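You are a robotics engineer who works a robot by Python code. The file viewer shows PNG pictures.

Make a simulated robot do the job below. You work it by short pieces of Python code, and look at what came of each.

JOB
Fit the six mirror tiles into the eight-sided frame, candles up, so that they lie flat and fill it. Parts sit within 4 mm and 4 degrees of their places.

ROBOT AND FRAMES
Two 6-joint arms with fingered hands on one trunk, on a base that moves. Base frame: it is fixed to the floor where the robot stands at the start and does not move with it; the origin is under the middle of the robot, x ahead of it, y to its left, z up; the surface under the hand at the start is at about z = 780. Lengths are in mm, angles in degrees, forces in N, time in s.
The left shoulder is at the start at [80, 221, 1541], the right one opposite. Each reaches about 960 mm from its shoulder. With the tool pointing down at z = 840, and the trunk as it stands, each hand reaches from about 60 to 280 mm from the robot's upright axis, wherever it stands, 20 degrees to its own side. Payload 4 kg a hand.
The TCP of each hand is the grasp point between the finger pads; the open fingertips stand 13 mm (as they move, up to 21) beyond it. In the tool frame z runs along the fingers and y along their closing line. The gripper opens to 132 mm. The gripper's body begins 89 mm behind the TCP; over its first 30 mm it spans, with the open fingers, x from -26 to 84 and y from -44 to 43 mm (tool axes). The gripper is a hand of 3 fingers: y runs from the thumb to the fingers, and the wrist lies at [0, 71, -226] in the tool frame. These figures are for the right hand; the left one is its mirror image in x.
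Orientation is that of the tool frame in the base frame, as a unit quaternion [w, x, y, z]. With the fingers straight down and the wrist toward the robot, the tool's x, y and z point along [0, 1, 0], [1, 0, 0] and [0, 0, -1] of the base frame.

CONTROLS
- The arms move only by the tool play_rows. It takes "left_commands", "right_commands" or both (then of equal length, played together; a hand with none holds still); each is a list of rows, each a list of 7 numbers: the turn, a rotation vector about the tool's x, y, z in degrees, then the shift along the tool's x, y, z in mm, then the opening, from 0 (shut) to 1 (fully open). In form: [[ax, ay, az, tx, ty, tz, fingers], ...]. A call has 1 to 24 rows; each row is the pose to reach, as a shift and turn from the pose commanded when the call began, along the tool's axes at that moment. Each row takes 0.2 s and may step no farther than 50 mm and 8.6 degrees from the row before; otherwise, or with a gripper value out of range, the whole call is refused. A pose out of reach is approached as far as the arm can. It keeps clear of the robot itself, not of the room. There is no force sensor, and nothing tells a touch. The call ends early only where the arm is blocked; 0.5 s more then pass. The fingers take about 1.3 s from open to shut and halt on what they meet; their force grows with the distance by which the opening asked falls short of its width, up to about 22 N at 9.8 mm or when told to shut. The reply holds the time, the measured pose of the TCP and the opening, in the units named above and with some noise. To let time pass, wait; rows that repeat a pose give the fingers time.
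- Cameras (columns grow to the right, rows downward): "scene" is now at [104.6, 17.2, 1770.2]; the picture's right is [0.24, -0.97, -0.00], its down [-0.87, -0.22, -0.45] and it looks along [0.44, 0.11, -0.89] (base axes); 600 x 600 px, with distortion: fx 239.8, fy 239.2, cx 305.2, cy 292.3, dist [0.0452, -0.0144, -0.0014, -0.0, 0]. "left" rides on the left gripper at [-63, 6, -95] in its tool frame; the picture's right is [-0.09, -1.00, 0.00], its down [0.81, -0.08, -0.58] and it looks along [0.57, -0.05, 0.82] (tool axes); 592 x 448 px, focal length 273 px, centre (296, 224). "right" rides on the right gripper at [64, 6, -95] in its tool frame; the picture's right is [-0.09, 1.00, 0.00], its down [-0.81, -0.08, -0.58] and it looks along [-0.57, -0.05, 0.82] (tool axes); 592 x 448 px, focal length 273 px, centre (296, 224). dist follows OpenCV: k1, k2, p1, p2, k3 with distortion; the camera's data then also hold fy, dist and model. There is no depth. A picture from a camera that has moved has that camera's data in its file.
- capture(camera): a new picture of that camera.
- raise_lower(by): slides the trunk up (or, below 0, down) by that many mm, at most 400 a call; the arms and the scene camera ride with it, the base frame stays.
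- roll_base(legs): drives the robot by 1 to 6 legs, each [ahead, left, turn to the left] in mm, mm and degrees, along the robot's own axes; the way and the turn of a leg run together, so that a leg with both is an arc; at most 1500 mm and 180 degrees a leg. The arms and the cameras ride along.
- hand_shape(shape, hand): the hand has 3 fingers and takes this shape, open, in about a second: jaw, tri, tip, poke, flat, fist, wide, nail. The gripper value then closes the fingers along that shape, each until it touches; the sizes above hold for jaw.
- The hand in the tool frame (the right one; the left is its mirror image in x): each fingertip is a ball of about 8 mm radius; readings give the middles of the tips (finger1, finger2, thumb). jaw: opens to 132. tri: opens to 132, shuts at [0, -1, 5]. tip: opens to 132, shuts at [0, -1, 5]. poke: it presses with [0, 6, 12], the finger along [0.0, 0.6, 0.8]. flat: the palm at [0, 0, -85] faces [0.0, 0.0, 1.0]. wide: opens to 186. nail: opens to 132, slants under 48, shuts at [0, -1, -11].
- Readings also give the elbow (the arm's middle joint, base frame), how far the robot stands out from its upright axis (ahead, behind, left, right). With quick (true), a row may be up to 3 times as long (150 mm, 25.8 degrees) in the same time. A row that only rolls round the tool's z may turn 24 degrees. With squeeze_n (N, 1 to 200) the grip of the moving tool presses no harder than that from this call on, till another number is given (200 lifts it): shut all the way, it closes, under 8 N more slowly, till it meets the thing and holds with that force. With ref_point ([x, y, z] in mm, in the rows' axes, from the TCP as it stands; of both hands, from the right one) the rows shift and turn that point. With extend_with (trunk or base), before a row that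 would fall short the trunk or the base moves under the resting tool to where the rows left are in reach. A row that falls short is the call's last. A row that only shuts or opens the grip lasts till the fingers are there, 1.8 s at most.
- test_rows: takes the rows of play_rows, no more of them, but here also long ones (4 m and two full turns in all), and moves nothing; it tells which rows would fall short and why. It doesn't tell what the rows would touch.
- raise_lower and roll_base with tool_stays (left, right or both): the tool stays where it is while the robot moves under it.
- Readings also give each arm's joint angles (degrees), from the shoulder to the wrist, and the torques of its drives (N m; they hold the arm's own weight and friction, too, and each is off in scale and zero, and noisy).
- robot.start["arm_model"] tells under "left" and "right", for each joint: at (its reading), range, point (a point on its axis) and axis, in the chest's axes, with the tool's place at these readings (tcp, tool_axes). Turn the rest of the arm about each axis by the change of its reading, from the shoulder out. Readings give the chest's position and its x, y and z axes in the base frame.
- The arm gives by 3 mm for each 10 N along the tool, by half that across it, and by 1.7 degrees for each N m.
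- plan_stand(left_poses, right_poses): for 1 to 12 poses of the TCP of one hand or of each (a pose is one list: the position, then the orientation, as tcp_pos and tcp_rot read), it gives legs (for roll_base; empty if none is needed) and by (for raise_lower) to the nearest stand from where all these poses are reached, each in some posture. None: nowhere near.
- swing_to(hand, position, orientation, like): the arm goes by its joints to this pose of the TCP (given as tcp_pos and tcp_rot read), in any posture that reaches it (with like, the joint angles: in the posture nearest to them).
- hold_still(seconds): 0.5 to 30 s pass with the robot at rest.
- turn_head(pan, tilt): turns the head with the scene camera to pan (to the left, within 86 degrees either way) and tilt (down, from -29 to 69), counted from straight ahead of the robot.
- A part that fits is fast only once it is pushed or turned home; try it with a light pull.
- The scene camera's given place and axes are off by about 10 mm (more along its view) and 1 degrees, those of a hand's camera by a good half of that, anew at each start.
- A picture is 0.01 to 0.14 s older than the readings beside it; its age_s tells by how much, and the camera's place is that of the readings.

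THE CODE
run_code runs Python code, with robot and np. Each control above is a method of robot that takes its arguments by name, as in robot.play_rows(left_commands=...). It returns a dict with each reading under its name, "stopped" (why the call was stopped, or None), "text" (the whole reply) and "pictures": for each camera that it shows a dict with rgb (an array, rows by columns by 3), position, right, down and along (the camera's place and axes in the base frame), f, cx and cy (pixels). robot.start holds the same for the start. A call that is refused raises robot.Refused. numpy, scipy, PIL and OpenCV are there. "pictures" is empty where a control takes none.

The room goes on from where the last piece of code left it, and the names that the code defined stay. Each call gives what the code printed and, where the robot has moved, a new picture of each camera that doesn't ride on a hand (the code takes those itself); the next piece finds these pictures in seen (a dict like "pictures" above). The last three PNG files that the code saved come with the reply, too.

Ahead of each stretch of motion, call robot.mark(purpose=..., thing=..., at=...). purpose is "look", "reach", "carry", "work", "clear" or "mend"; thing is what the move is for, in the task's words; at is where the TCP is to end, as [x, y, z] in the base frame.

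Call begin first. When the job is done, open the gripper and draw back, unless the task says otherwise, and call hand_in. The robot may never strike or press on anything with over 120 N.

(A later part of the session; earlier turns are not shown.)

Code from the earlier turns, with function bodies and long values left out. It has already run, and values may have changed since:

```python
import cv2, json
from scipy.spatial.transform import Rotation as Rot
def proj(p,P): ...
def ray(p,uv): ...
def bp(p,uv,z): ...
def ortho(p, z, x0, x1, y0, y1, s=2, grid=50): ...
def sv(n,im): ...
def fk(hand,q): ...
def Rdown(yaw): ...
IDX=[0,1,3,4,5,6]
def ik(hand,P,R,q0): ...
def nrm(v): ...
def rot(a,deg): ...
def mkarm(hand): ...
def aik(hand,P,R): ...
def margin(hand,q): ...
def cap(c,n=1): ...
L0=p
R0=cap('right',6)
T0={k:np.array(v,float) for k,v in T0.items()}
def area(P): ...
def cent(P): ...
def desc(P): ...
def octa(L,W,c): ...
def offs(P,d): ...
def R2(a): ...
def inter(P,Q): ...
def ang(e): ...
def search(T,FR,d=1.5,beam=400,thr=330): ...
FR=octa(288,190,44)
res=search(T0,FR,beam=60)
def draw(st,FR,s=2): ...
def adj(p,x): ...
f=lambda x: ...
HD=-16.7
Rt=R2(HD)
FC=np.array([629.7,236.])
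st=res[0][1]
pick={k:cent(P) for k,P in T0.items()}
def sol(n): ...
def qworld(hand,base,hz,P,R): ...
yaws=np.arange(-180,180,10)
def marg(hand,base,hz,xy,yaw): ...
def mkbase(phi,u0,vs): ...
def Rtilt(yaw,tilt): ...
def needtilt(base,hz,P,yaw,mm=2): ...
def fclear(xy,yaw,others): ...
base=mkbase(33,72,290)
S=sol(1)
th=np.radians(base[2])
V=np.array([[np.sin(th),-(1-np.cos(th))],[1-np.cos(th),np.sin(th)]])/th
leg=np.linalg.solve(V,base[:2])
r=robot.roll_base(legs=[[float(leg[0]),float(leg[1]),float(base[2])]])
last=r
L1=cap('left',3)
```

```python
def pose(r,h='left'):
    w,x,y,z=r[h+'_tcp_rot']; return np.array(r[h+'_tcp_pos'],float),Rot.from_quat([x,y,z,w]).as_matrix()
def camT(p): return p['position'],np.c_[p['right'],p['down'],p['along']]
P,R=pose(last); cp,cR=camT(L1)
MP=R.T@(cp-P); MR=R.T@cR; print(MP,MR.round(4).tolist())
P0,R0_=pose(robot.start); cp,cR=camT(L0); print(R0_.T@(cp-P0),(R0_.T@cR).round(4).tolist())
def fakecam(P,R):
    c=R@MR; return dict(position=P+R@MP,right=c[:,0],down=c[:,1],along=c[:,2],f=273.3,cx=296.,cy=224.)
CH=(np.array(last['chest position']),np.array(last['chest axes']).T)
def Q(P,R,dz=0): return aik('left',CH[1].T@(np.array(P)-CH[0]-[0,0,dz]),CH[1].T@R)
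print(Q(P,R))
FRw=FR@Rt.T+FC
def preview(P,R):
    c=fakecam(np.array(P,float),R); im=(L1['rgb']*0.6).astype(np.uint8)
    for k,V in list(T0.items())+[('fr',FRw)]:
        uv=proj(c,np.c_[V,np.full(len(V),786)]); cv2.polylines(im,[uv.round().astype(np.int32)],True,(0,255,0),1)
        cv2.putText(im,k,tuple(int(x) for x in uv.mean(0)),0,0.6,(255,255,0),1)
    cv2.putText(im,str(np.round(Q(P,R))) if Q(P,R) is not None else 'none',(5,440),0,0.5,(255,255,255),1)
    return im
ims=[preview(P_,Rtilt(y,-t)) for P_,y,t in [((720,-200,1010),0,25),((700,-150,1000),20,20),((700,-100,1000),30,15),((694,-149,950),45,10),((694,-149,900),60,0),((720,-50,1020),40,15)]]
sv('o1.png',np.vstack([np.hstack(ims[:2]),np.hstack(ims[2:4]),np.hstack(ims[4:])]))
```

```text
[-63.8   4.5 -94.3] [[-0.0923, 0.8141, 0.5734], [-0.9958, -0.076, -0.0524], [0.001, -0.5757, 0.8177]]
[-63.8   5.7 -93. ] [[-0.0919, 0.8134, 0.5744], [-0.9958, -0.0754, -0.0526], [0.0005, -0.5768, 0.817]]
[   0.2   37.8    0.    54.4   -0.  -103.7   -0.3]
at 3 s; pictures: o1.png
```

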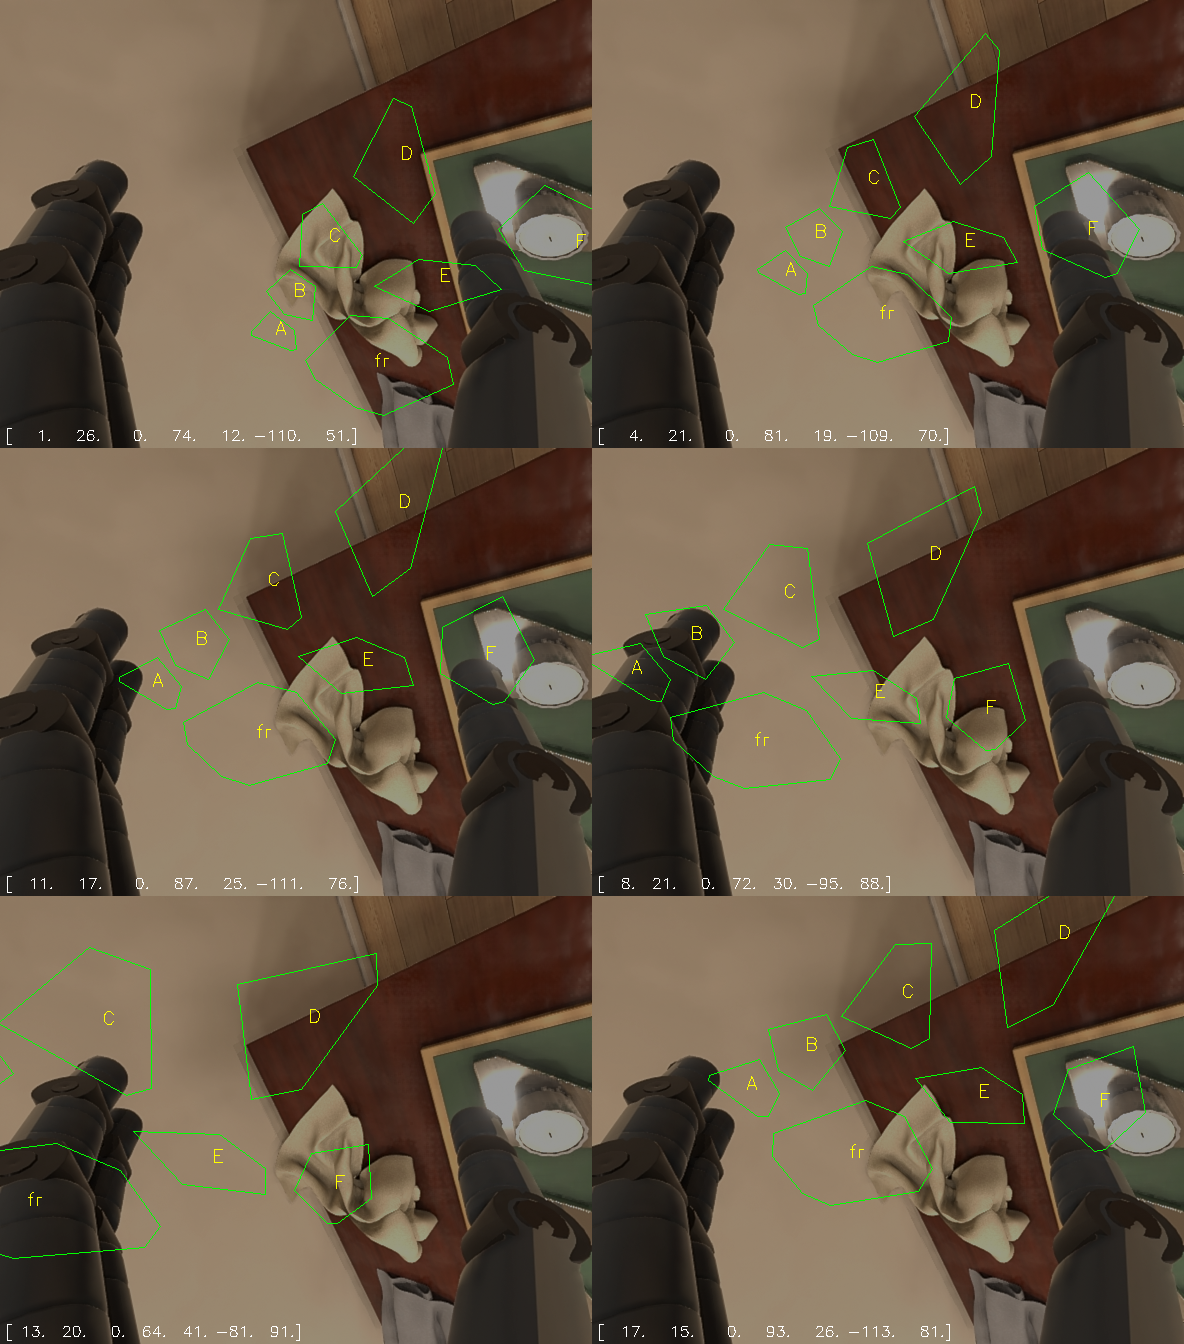

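```python
from scipy.spatial.transform import Slerp
MP=np.array([-63.4,5.6,-94.3]); 
views=[]; log=[]
def yt(R):
    # yaw and tilt of a tool rotation
    x=R[:,0]; yaw=np.degrees(np.arctan2(x[1],x[0]))-90
    return (yaw+180)%360-180, -np.degrees(np.arctan2((Rdown(yaw).T@R)[2,1],(Rdown(yaw).T@R)[1,1]))
def mkpath(wps,step=36,astep=7.6,smooth=True,minrows=1):
    # wps: list of (x,y,z,yaw,tilt,open); returns resampled list
    W=np.array(wps,float); 
    d=np.diff(W,axis=0); cost=np.maximum(np.linalg.norm(d[:,:3],axis=1)/step,np.hypot(d[:,3],d[:,4])/astep)+1e-6
    s=np.r_[0,np.cumsum(cost)]; n=max(minrows,int(np.ceil(s[-1]+(1.0 if smooth and s[-1]>1.5 else 0))))
    if smooth and n>=3:
        w=np.ones(n); w[0]=0.55; w[-1]=0.45
    else: w=np.ones(n)
    u=np.cumsum(w)/w.sum()*s[-1]
    return np.array([np.interp(u,s,W[:,j]) for j in range(6)]).T
def torows(path,P0,R0):
    rows=[]
    for w in path:
        R=Rtilt(w[3],-w[4])
        rows.append([*map(float,np.degrees(Rot.from_matrix(R0.T@R).as_rotvec())),*map(float,R0.T@(w[:3]-P0)),float(np.clip(w[5],0,1))])
    return rows
def chk(path):
    for w in path:
        q=Q(w[:3],Rtilt(w[3],-w[4])); print(np.round(w,2),None if q is None else q[IDX].round(0),round(margin('left',q)))
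def brief(r):
    P,R=pose(r); print('stopped',r['stopped'],'t',r['clock'],'tcp',P,'yaw,tilt',np.round(yt(R),2),'z',R[:,2].round(4).tolist(),'w',r['left_gripper_width'],'q',r['left_joint angles'],'chest',r['chest position'],'tips',r['left_fingertips'])
def play(path,ref=None,**kw):
    global last
    P0,R0=ref if ref is not None else pose(last)
    r=robot.play_rows(left_commands=torows(path,P0,R0),**kw); last=r; log.append((path,{k:v for k,v in r.items() if k!='pictures'})); brief(r)
    if r['stopped']: print(r['text'])
    return r
def look(name,n=3,save='left.png'):
    p=cap('left',n); p['name']=name; p['tcp']=pose(last); p['w']=last['left_gripper_width']; views.append(p)
    P,R=p['tcp']; cp,cR=camT(p); print('view',len(views)-1,name,'mount',R.T@(cp-P))
    if save: sv(save,cv2.resize(p['rgb'],None,fx=2,fy=2,interpolation=cv2.INTER_CUBIC))
    return p
L1['name']='afterroll'; L1['tcp']=pose(last); L1['w']=132; views.append(L1)
P,R=pose(last); y,t=yt(R); print(y,t)
path=mkpath([(*P,y,t,1),(705,-150,1005,30,16,1)]); chk(path)
tr_=robot.test_rows(left_commands=torows(path,P,R)); print(tr_['text'])
```

```text
-49.0604037211053 28.537651938380478
[ 752.6 -275.5 1011.4  -45.1   27.9    1. ] [   0.   37.   56.    1. -105.    4.] 10
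[ 748.  -263.5 1010.8  -37.9   26.8    1. ] [   0.   35.   59.    3. -107.   11.] 8
[ 743.5 -251.5 1010.1  -30.7   25.6    1. ] [   0.   34.   61.    5. -109.   19.] 6
[ 738.9 -239.5 1009.5  -23.6   24.5    1. ] [   0.   33.   63.    7. -110.   26.] 5
[ 734.4 -227.5 1008.9  -16.4   23.4    1. ] [   1.   32.   65.    9. -111.   34.] 4
[ 729.8 -215.4 1008.3   -9.2   22.2    1. ] [   1.   30.   67.   12. -111.   41.] 4
[ 725.3 -203.4 1007.7   -2.    21.1    1. ] [   2.   29.   69.   14. -111.   49.] 4
[ 720.7 -191.4 1007.1    5.2   19.9    1. ] [   3.   28.   71.   17. -111.   56.] 4
[ 716.2 -179.4 1006.5   12.4   18.8    1. ] [   4.   26.   73.   19. -110.   63.] 5
[ 711.6 -167.4 1005.9   19.6   17.6    1. ] [   5.   25.   76.   21. -109.   70.] 6
[ 707.  -155.4 1005.3   26.8   16.5    1. ] [   6.   23.   78.   23. -108.   76.] 7
[ 705. -150. 1005.   30.   16.    1.] [   6.   22.   79.   24. -108.   79.] 7
every row is in reach
left fingertips at the last pose, as now bent (base frame): [[772.0, -123.0, 1020.0], [760.0, -102.0, 1020.0], [642.0, -185.0, 980.0]]
at 3 s; pictures: scene
```

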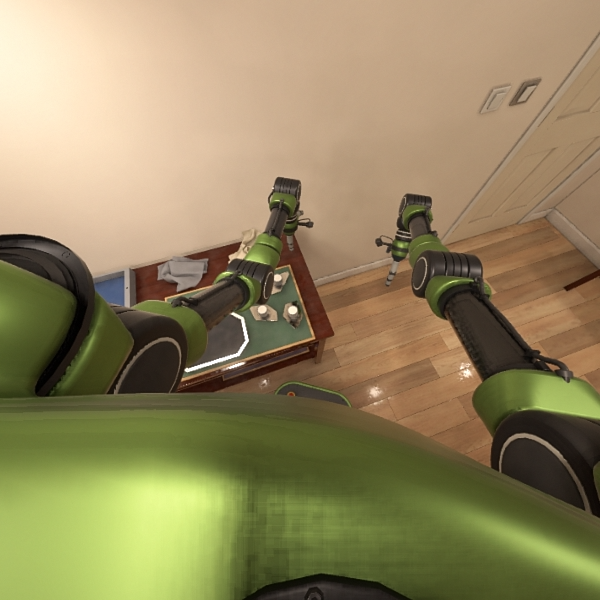

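```python
robot.mark(purpose='reach',thing='first mirror tile',at=[705,-150,1005])
r=play(path); p=look('survey')
sv('o1.png',ortho(p,786,420,920,-240,430,1.8,50))
```

```text
stopped None t 6.4 tcp [ 704.2 -148.3 1004.6] yaw,tilt [29.9 15.9] z [0.2374, 0.1373, -0.9617] w 131.9 q [6.1, 21.4, 0.0, 81.0, 24.2, -108.2, 79.3] chest [113.7, 117.2, 1540.1] tips [[-11.9, 73.8, 4.9], [12.6, 73.6, 4.9], [-0.8, -75.5, 4.1]]
view 1 survey mount [-64.8   6.1 -93.6]
at 6 s; pictures: scene, left.png, o1.png
```

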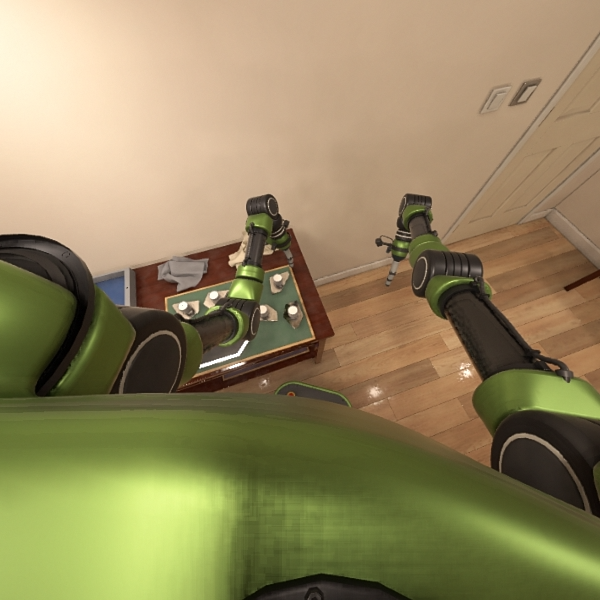

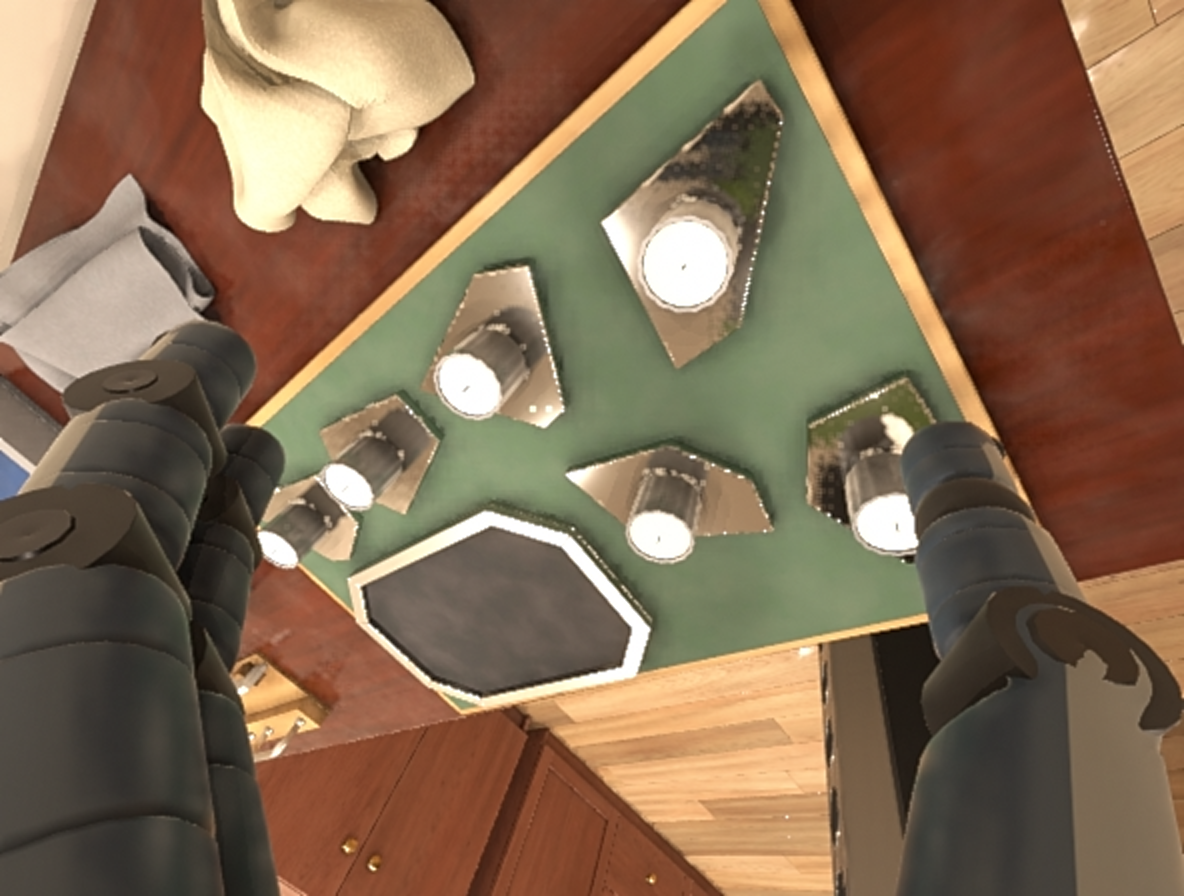

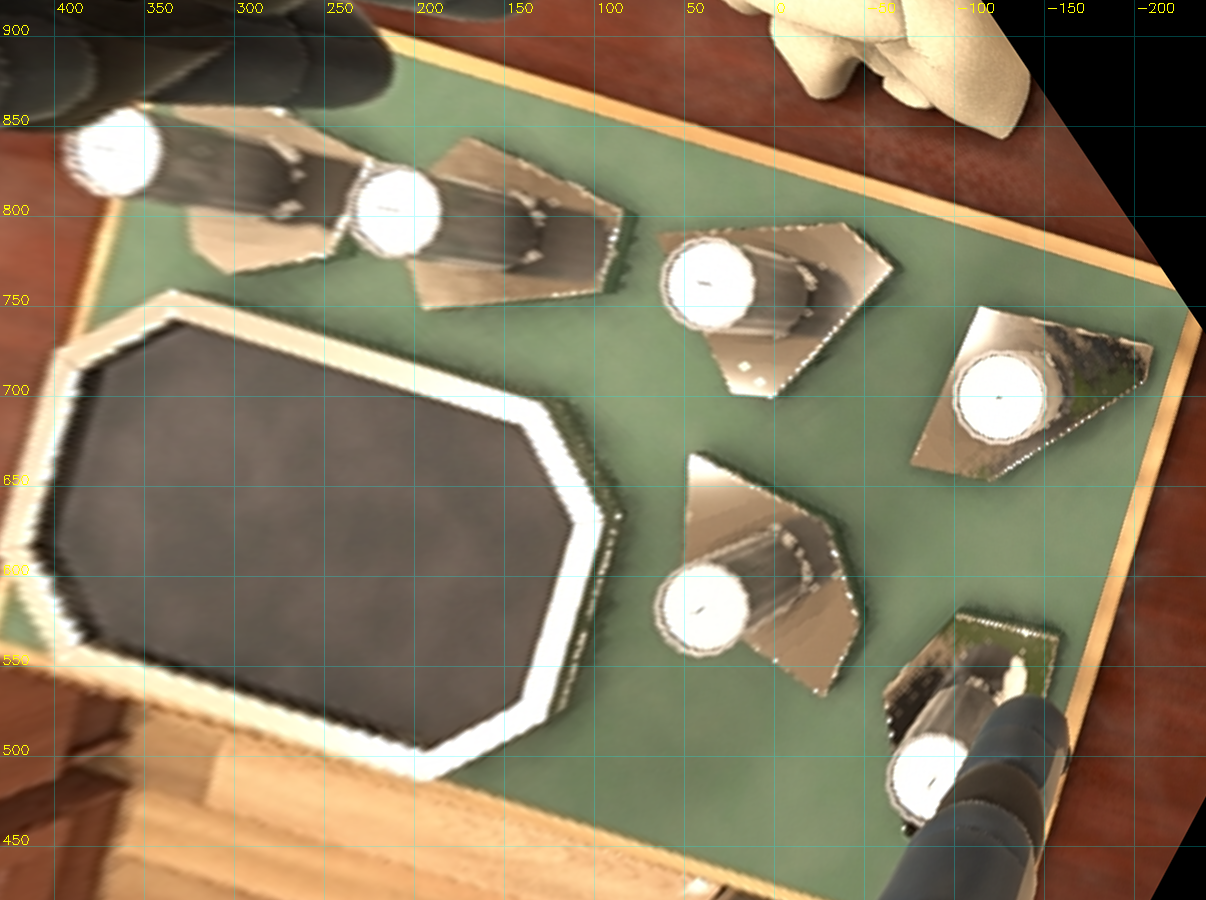

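```python
def tri(obs):
    A=np.zeros((3,3)); b=np.zeros(3)
    for p,uv in obs:
        d=nrm(ray(p,np.array(uv,float))); M=np.eye(3)-np.outer(d,d); A+=M; b+=M@p['position']
    X=np.linalg.solve(A,b); return X,[np.round(proj(p,X)-np.array(uv),1).tolist() for p,uv in obs]
h=lambda u,v:((u-0.5)/2,(v-0.5)/2)
V1=views[1]
print('wick',tri([(R0,h(684,170)),(L1,h(1101,479)),(V1,h(684,267))]))
print('wick',tri([(L1,h(1101,479)),(V1,h(684,267))]))
print('Dc',tri([(L1,h(949,333)),(V1,h(760,81)),(R0,h(716,289))]))
print('Dc',tri([(L1,h(949,333)),(V1,h(760,81))]))
print('Awick',tri([(L0,h(587,297)),(V1,h(277,549))]))
print('B',tri([(L0,h(782,119)),(V1,h(405,514))]),tri([(L0,h(606,38)),(V1,h(320,433))]))
print('frame',tri([(L0,h(701,371)),(V1,h(347,579))]))
```

```text
wick (array([ 697.2, -143.9,  852.2]), [[8.0, -3.0], [-1.1, -2.2], [5.2, 4.5]])
wick (array([ 700.3, -142.1,  850.3]), [[-5.4, -0.3], [1.5, 3.3]])
Dc (array([ 720. , -209.5,  805.6]), [[-1.8, -1.7], [4.7, 6.0], [5.6, -1.4]])
Dc (array([ 722.8, -209. ,  806.8]), [[-4.7, 0.8], [1.8, 4.4]])
Awick (array([815.8, 256.5, 845. ]), [[2.2, -0.0], [-1.5, -0.2]])
B (array([747.6, 168.8, 805.9]), [[1.8, 0.0], [-0.9, -0.4]]) (array([836.6, 145.9, 808.3]), [[2.5, 0.0], [-1.6, -0.4]])
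frame (array([757.2, 295.4, 809.5]), [[1.2, 0.1], [-0.7, -0.2]])
at 6 s; pictures: none, as the robot has not moved
```

```python
P,R=pose(last); y,t=yt(R)
path=mkpath([(*P,y,t,1),(697,-143,915,60,0,0.62)],step=25,astep=6); chk(path)
robot.mark(purpose='reach',thing='first mirror tile',at=[697,-143,915])
r=play(path); p=look('hoverD')
sv('o1.png',ortho(p,803,420,920,-240,430,1.8,50))
```

```text
[ 703.5 -147.8  996.4   32.6   14.5    1. ] [   7.   22.   78.   26. -106.   81.] 9
[ 702.3 -146.9  981.5   37.7   11.8    0.9] [   8.   22.   76.   29. -102.   84.] 13
[ 701.1 -146.1  966.5   42.7    9.2    0.8] [  9.  21.  74.  31. -98.  86.] 17
[ 699.9 -145.2  951.6   47.7    6.5    0.8] [ 11.  21.  72.  34. -94.  88.] 21
[ 698.7 -144.3  936.6   52.7    3.9    0.7] [ 12.  20.  70.  36. -90.  90.] 25
[ 697.5 -143.4  921.7   57.7    1.2    0.7] [ 13.  19.  68.  39. -86.  91.] 29
[ 697.  -143.   915.    60.     0.     0.6] [ 13.  19.  68.  40. -84.  92.] 31
stopped None t 8.3 tcp [ 696.6 -142.7  912.9] yaw,tilt [60.2  0.1] z [0.0005, 0.0019, -1.0] w 77.1 q [13.3, 17.9, 0.0, 69.4, 39.9, -84.0, 92.6] chest [113.8, 117.5, 1540.1] tips [[-11.9, 47.2, 4.4], [11.4, 47.0, 4.5], [-0.4, -46.7, 3.8]]
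view 2 hoverD mount [-63.8   5.6 -95.9]
at 8 s; pictures: scene, left.png, o1.png
```

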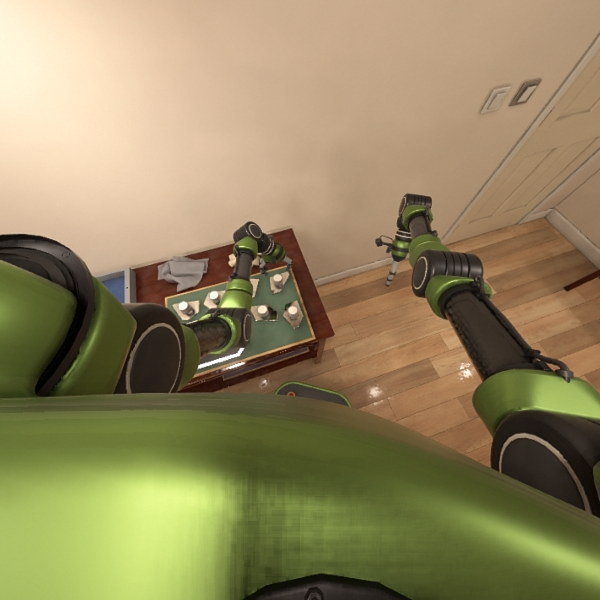

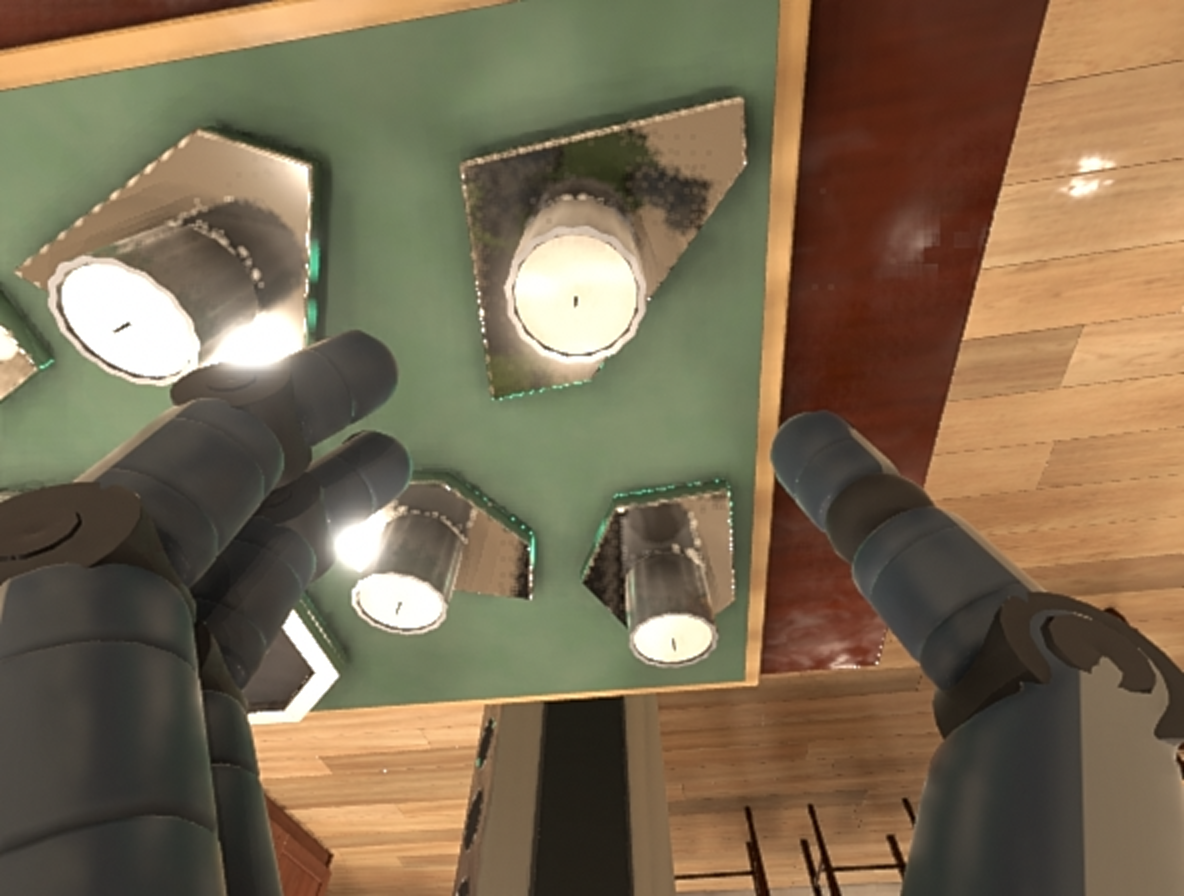

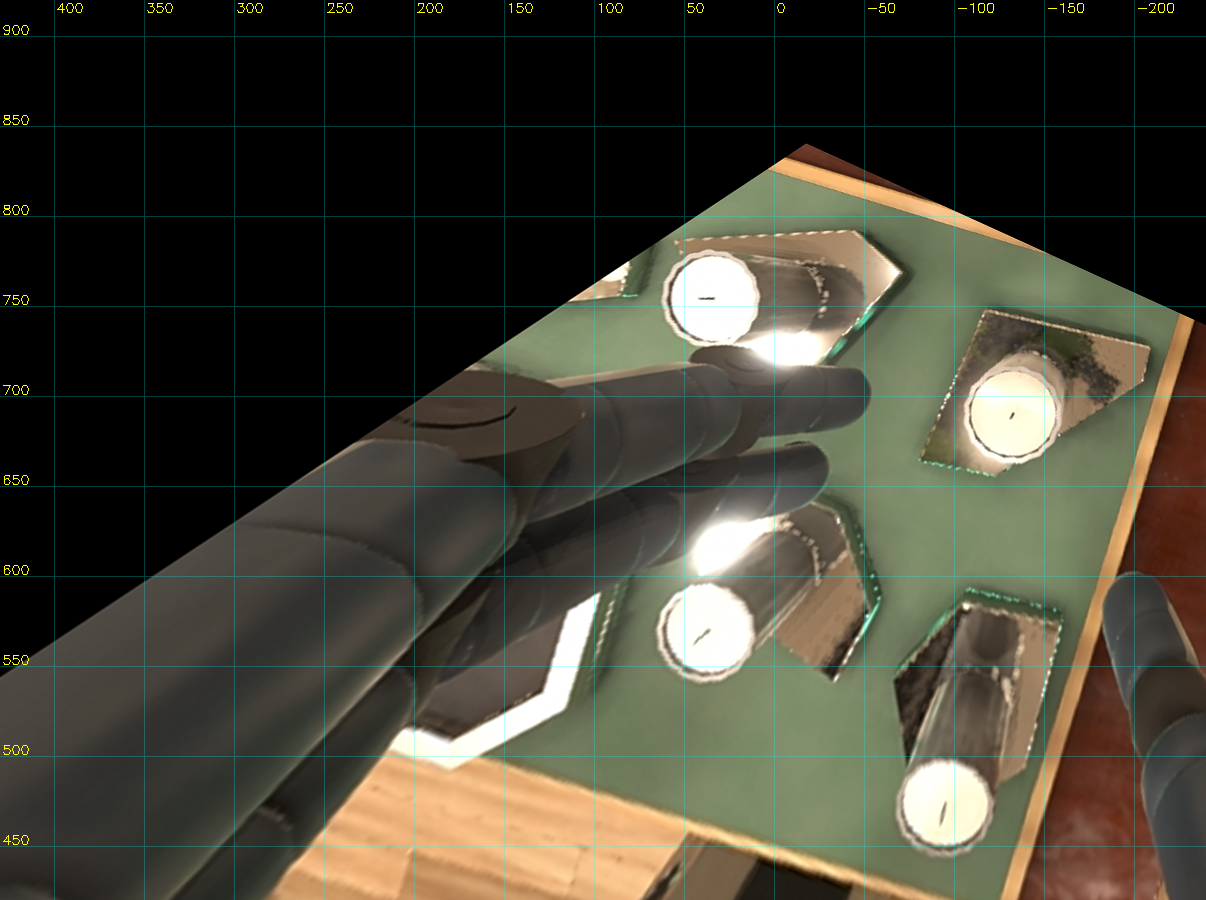

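```python
def crop(p,u0,v0,u1,v1,s=5,g=20,marks=None,gamma=1.0):
    im=p['rgb'] if isinstance(p,dict) else p
    if gamma!=1: im=(255*(im/255.)**gamma).astype(np.uint8)
    M=np.array([[s,0,-u0*s],[0,s,-v0*s]],float)
    o=cv2.warpAffine(im,M,(int((u1-u0)*s),int((v1-v0)*s)),flags=cv2.INTER_CUBIC)
    if g:
        for u in range(int(np.ceil(u0/g))*g,int(u1),g):
            cv2.line(o,(int((u-u0)*s),0),(int((u-u0)*s),8),(0,255,255),1); cv2.putText(o,str(u),(int((u-u0)*s)+2,20),0,0.4,(255,255,0),1)
        for v in range(int(np.ceil(v0/g))*g,int(v1),g):
            cv2.line(o,(0,int((v-v0)*s)),(8,int((v-v0)*s)),(0,255,255),1); cv2.putText(o,str(v),(10,int((v-v0)*s)+4),0,0.4,(255,255,0),1)
    if marks:
        for pts,col,kind in marks:
            q=np.round((np.asarray(pts)-[u0,v0])*s*16).astype(np.int32)
            if kind=='o':
                for x in q: cv2.circle(o,(int(x[0]),int(x[1])),24,col,-1,cv2.LINE_AA,4)
            else: cv2.polylines(o,[q],kind=='c',col,1,cv2.LINE_AA,4)
    return o
V2=views[2]
sv('o1.png',crop(V2,210,30,410,220,6))
sv('o2.png',crop(V2,160,220,400,350,6))
sv('o3.png',crop(V1,190,30,460,290,4.5))
```

```text
at 8 s; pictures: o1.png, o2.png, o3.png
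```

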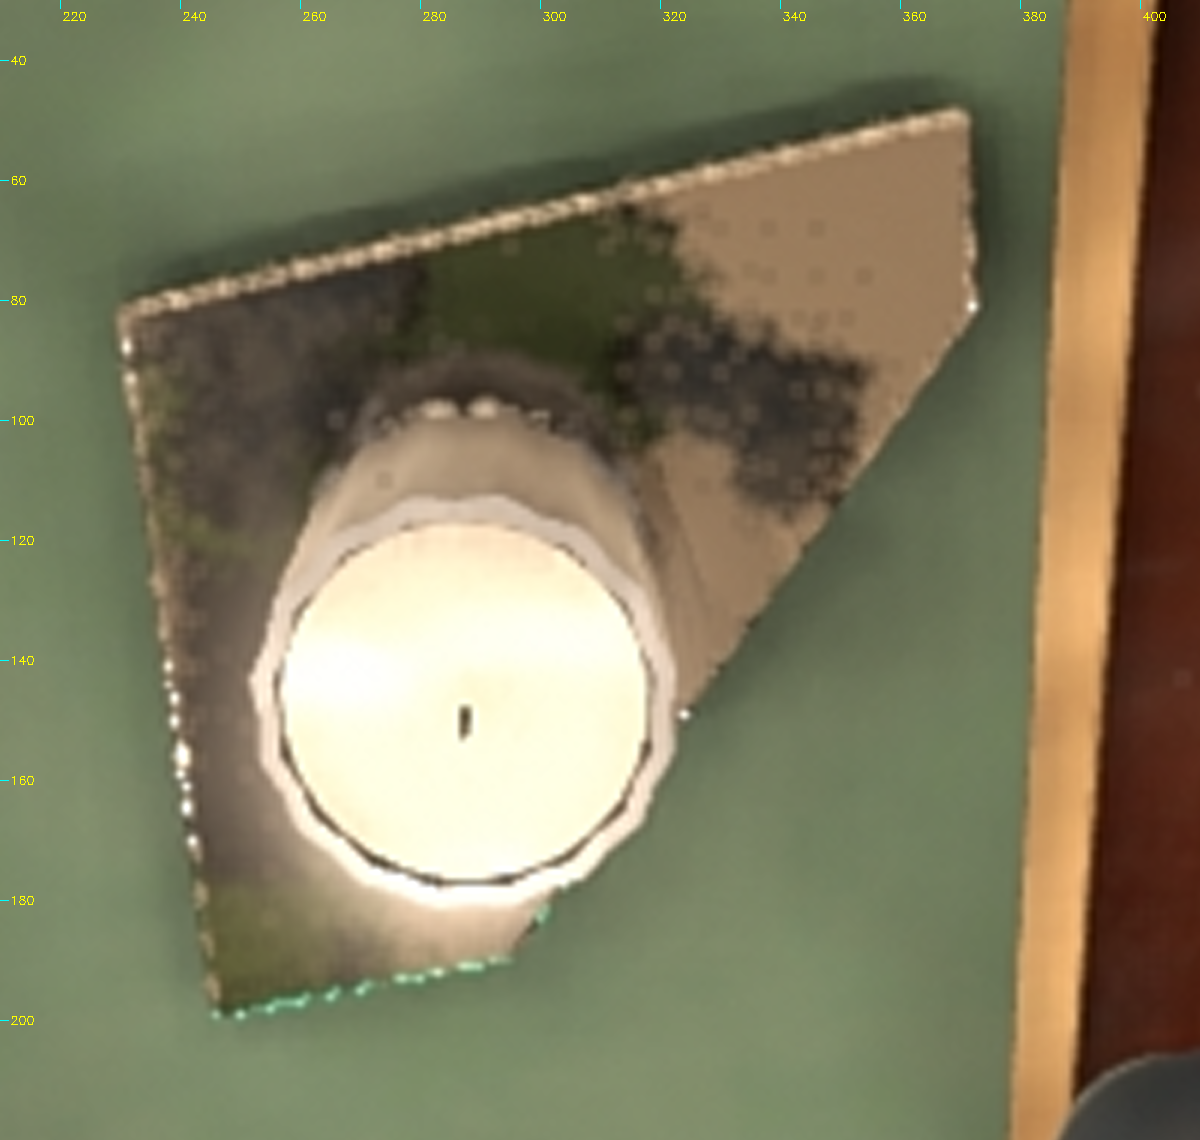

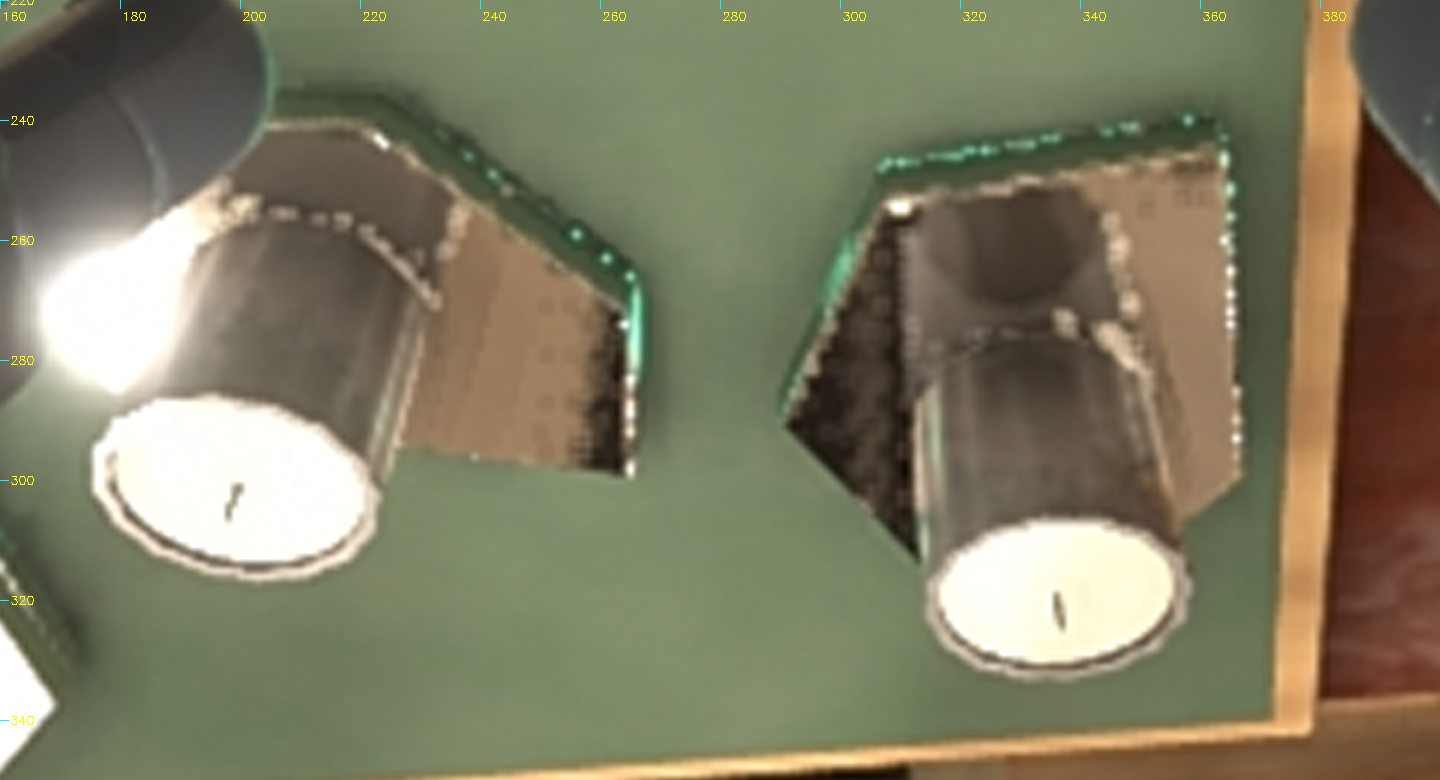

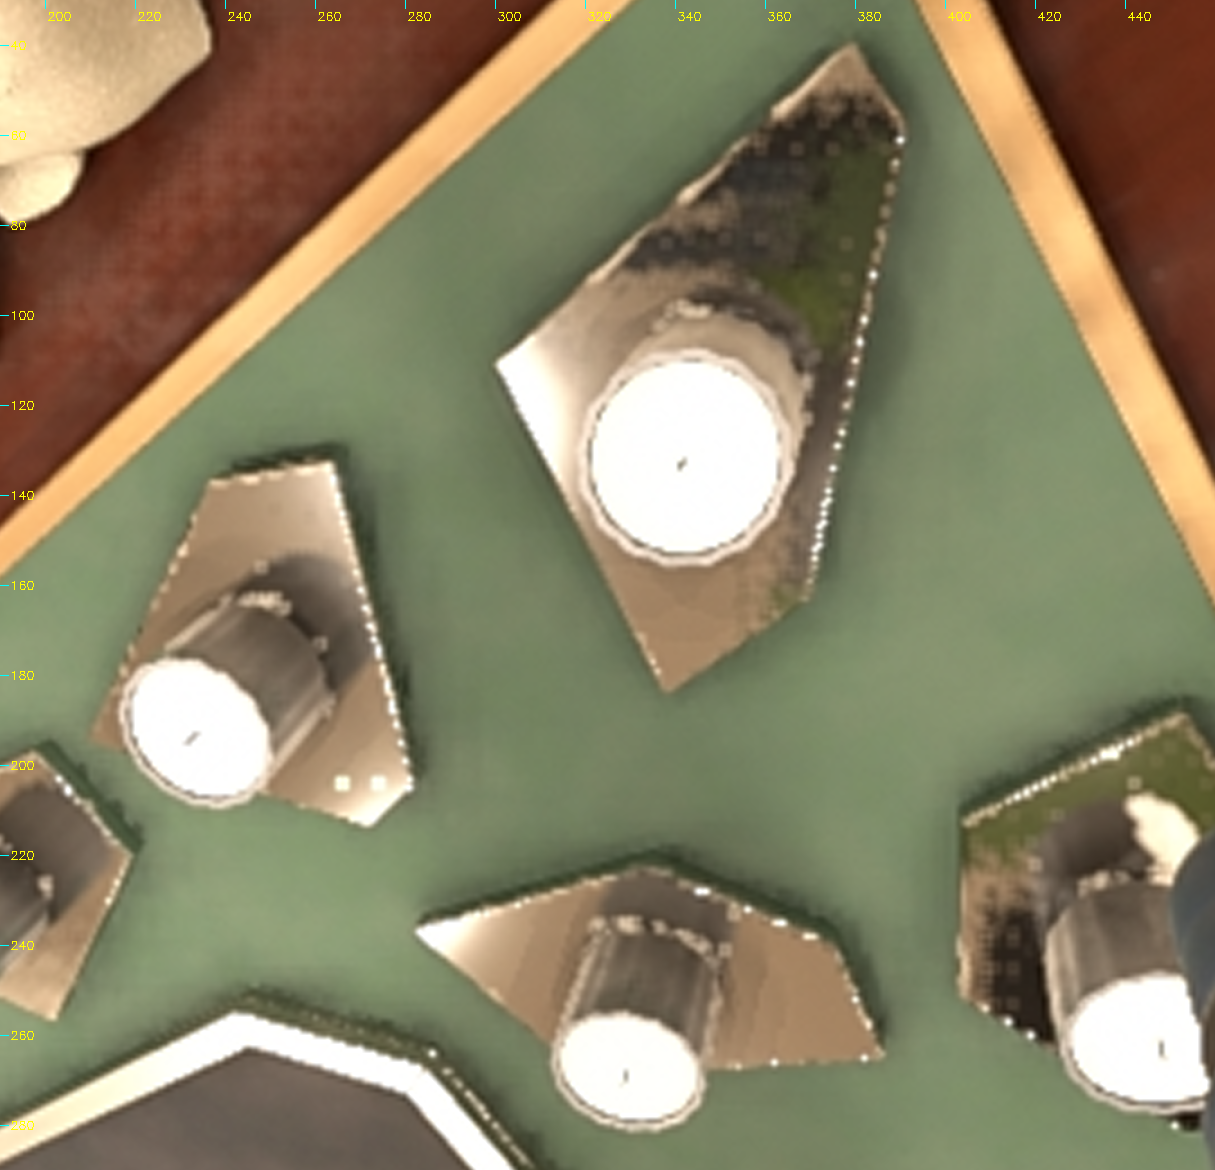

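```python
sv('o1.png',crop(V1,120,185,340,365,6))
sv('o2.png',crop(L0,260,0,490,300,4))
sv('o3.png',crop(V2,0,50,220,370,4))
```

```text
at 8 s; pictures: o1.png, o2.png, o3.png
```

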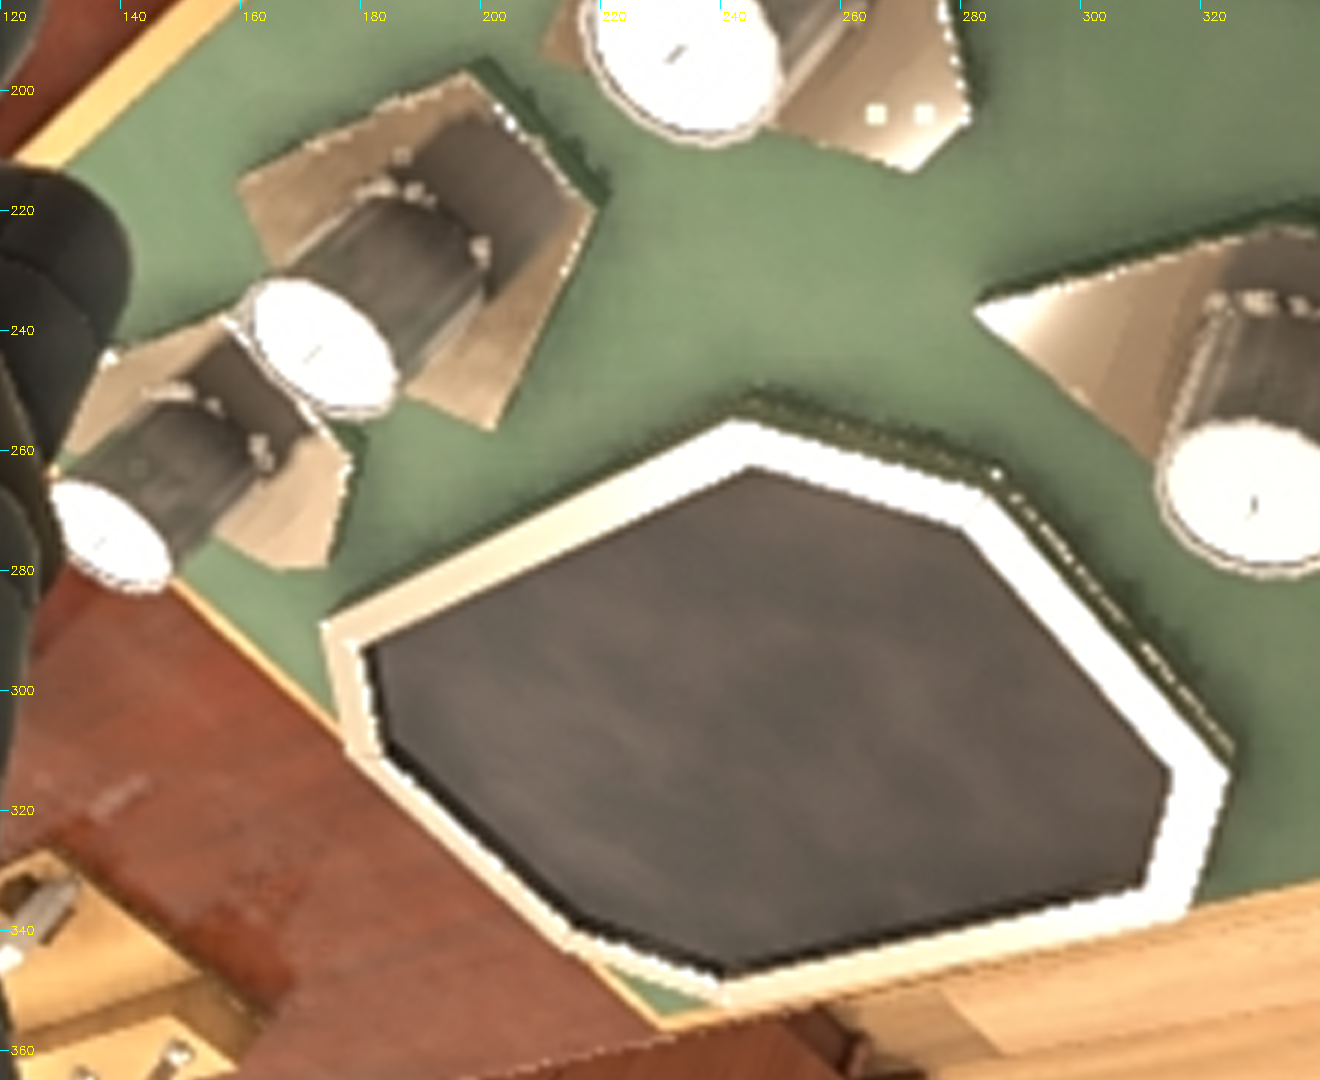

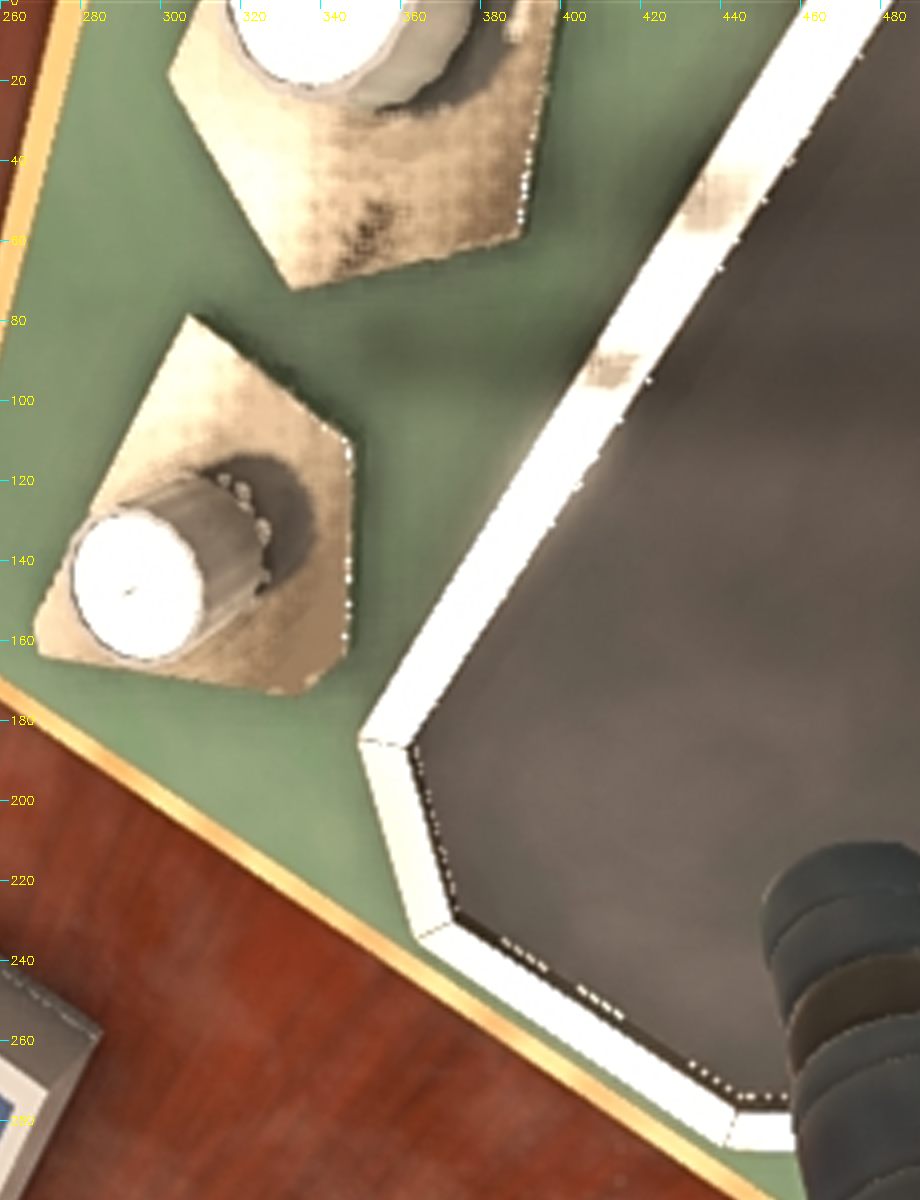

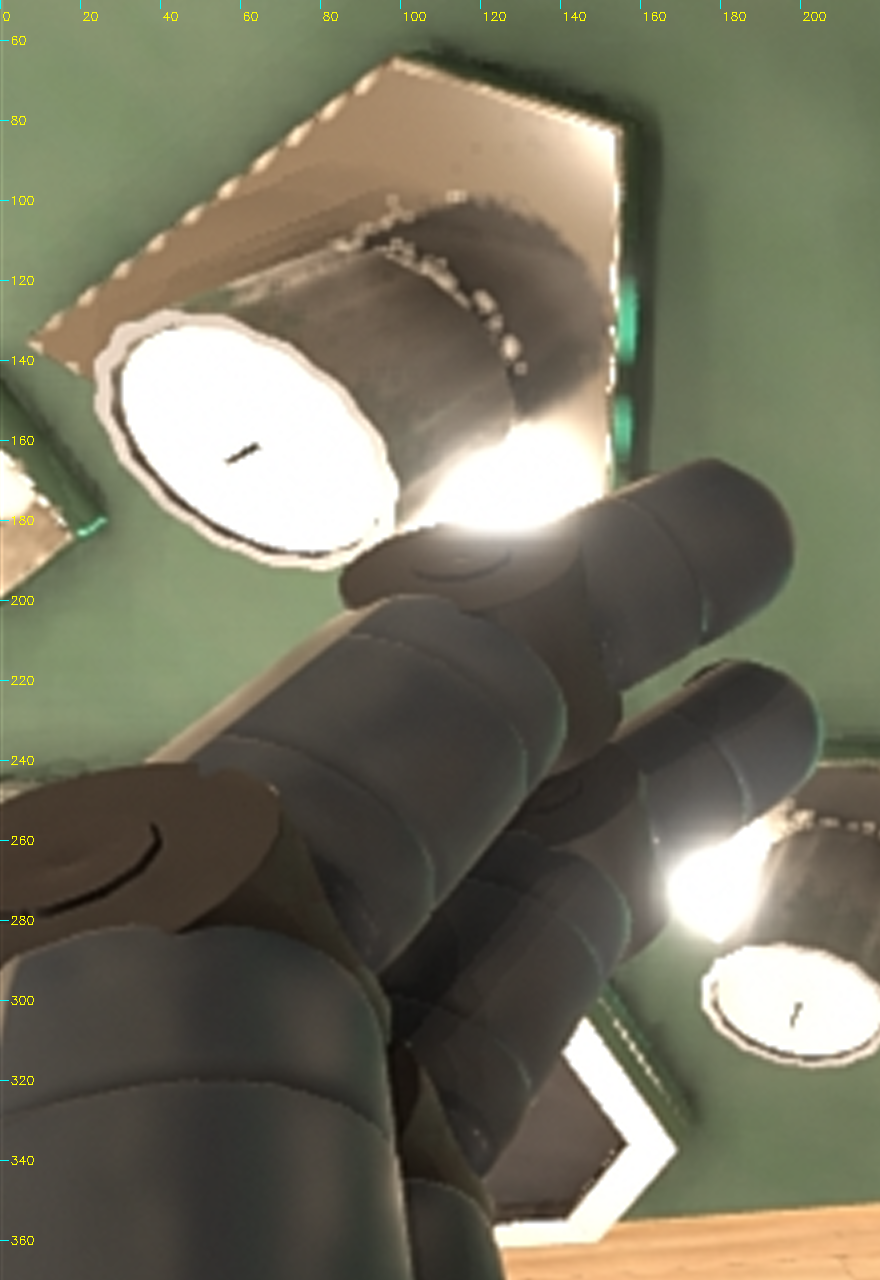

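```python
sv('o1.png',crop(L1,410,130,592,330,5))
sv('o2.png',crop(R0,50,0,400,170,4))
def tipmarks(p,tips):
    c=dict(position=MP,right=MR[:,0],down=MR[:,1],along=MR[:,2],f=273.3,cx=296.,cy=224.)
    out=[]
    for t in tips:
        t=np.array(t); d=t-c['position']; D=np.linalg.norm(d); d/=D
        a=nrm(np.cross(d,[0,1,0.1])); b=np.cross(d,a); th=np.linspace(0,2*np.pi,40)[:,None]
        out.append((proj(c,t+8*(a*np.cos(th)+b*np.sin(th))),(255,0,0),'c'))
    return out
a=crop(V2,140,150,460,270,4,marks=tipmarks(V2,last['left_fingertips']))
b=crop(V1,40,150,200,270,4,marks=tipmarks(V1,robot.start['left_fingertips']));c=crop(V1,400,150,560,270,4,marks=tipmarks(V1,robot.start['left_fingertips']))
sv('o3.png',np.vstack([a,np.hstack([b,c])]))
```

```text
at 8 s; pictures: o1.png, o2.png, o3.png
```

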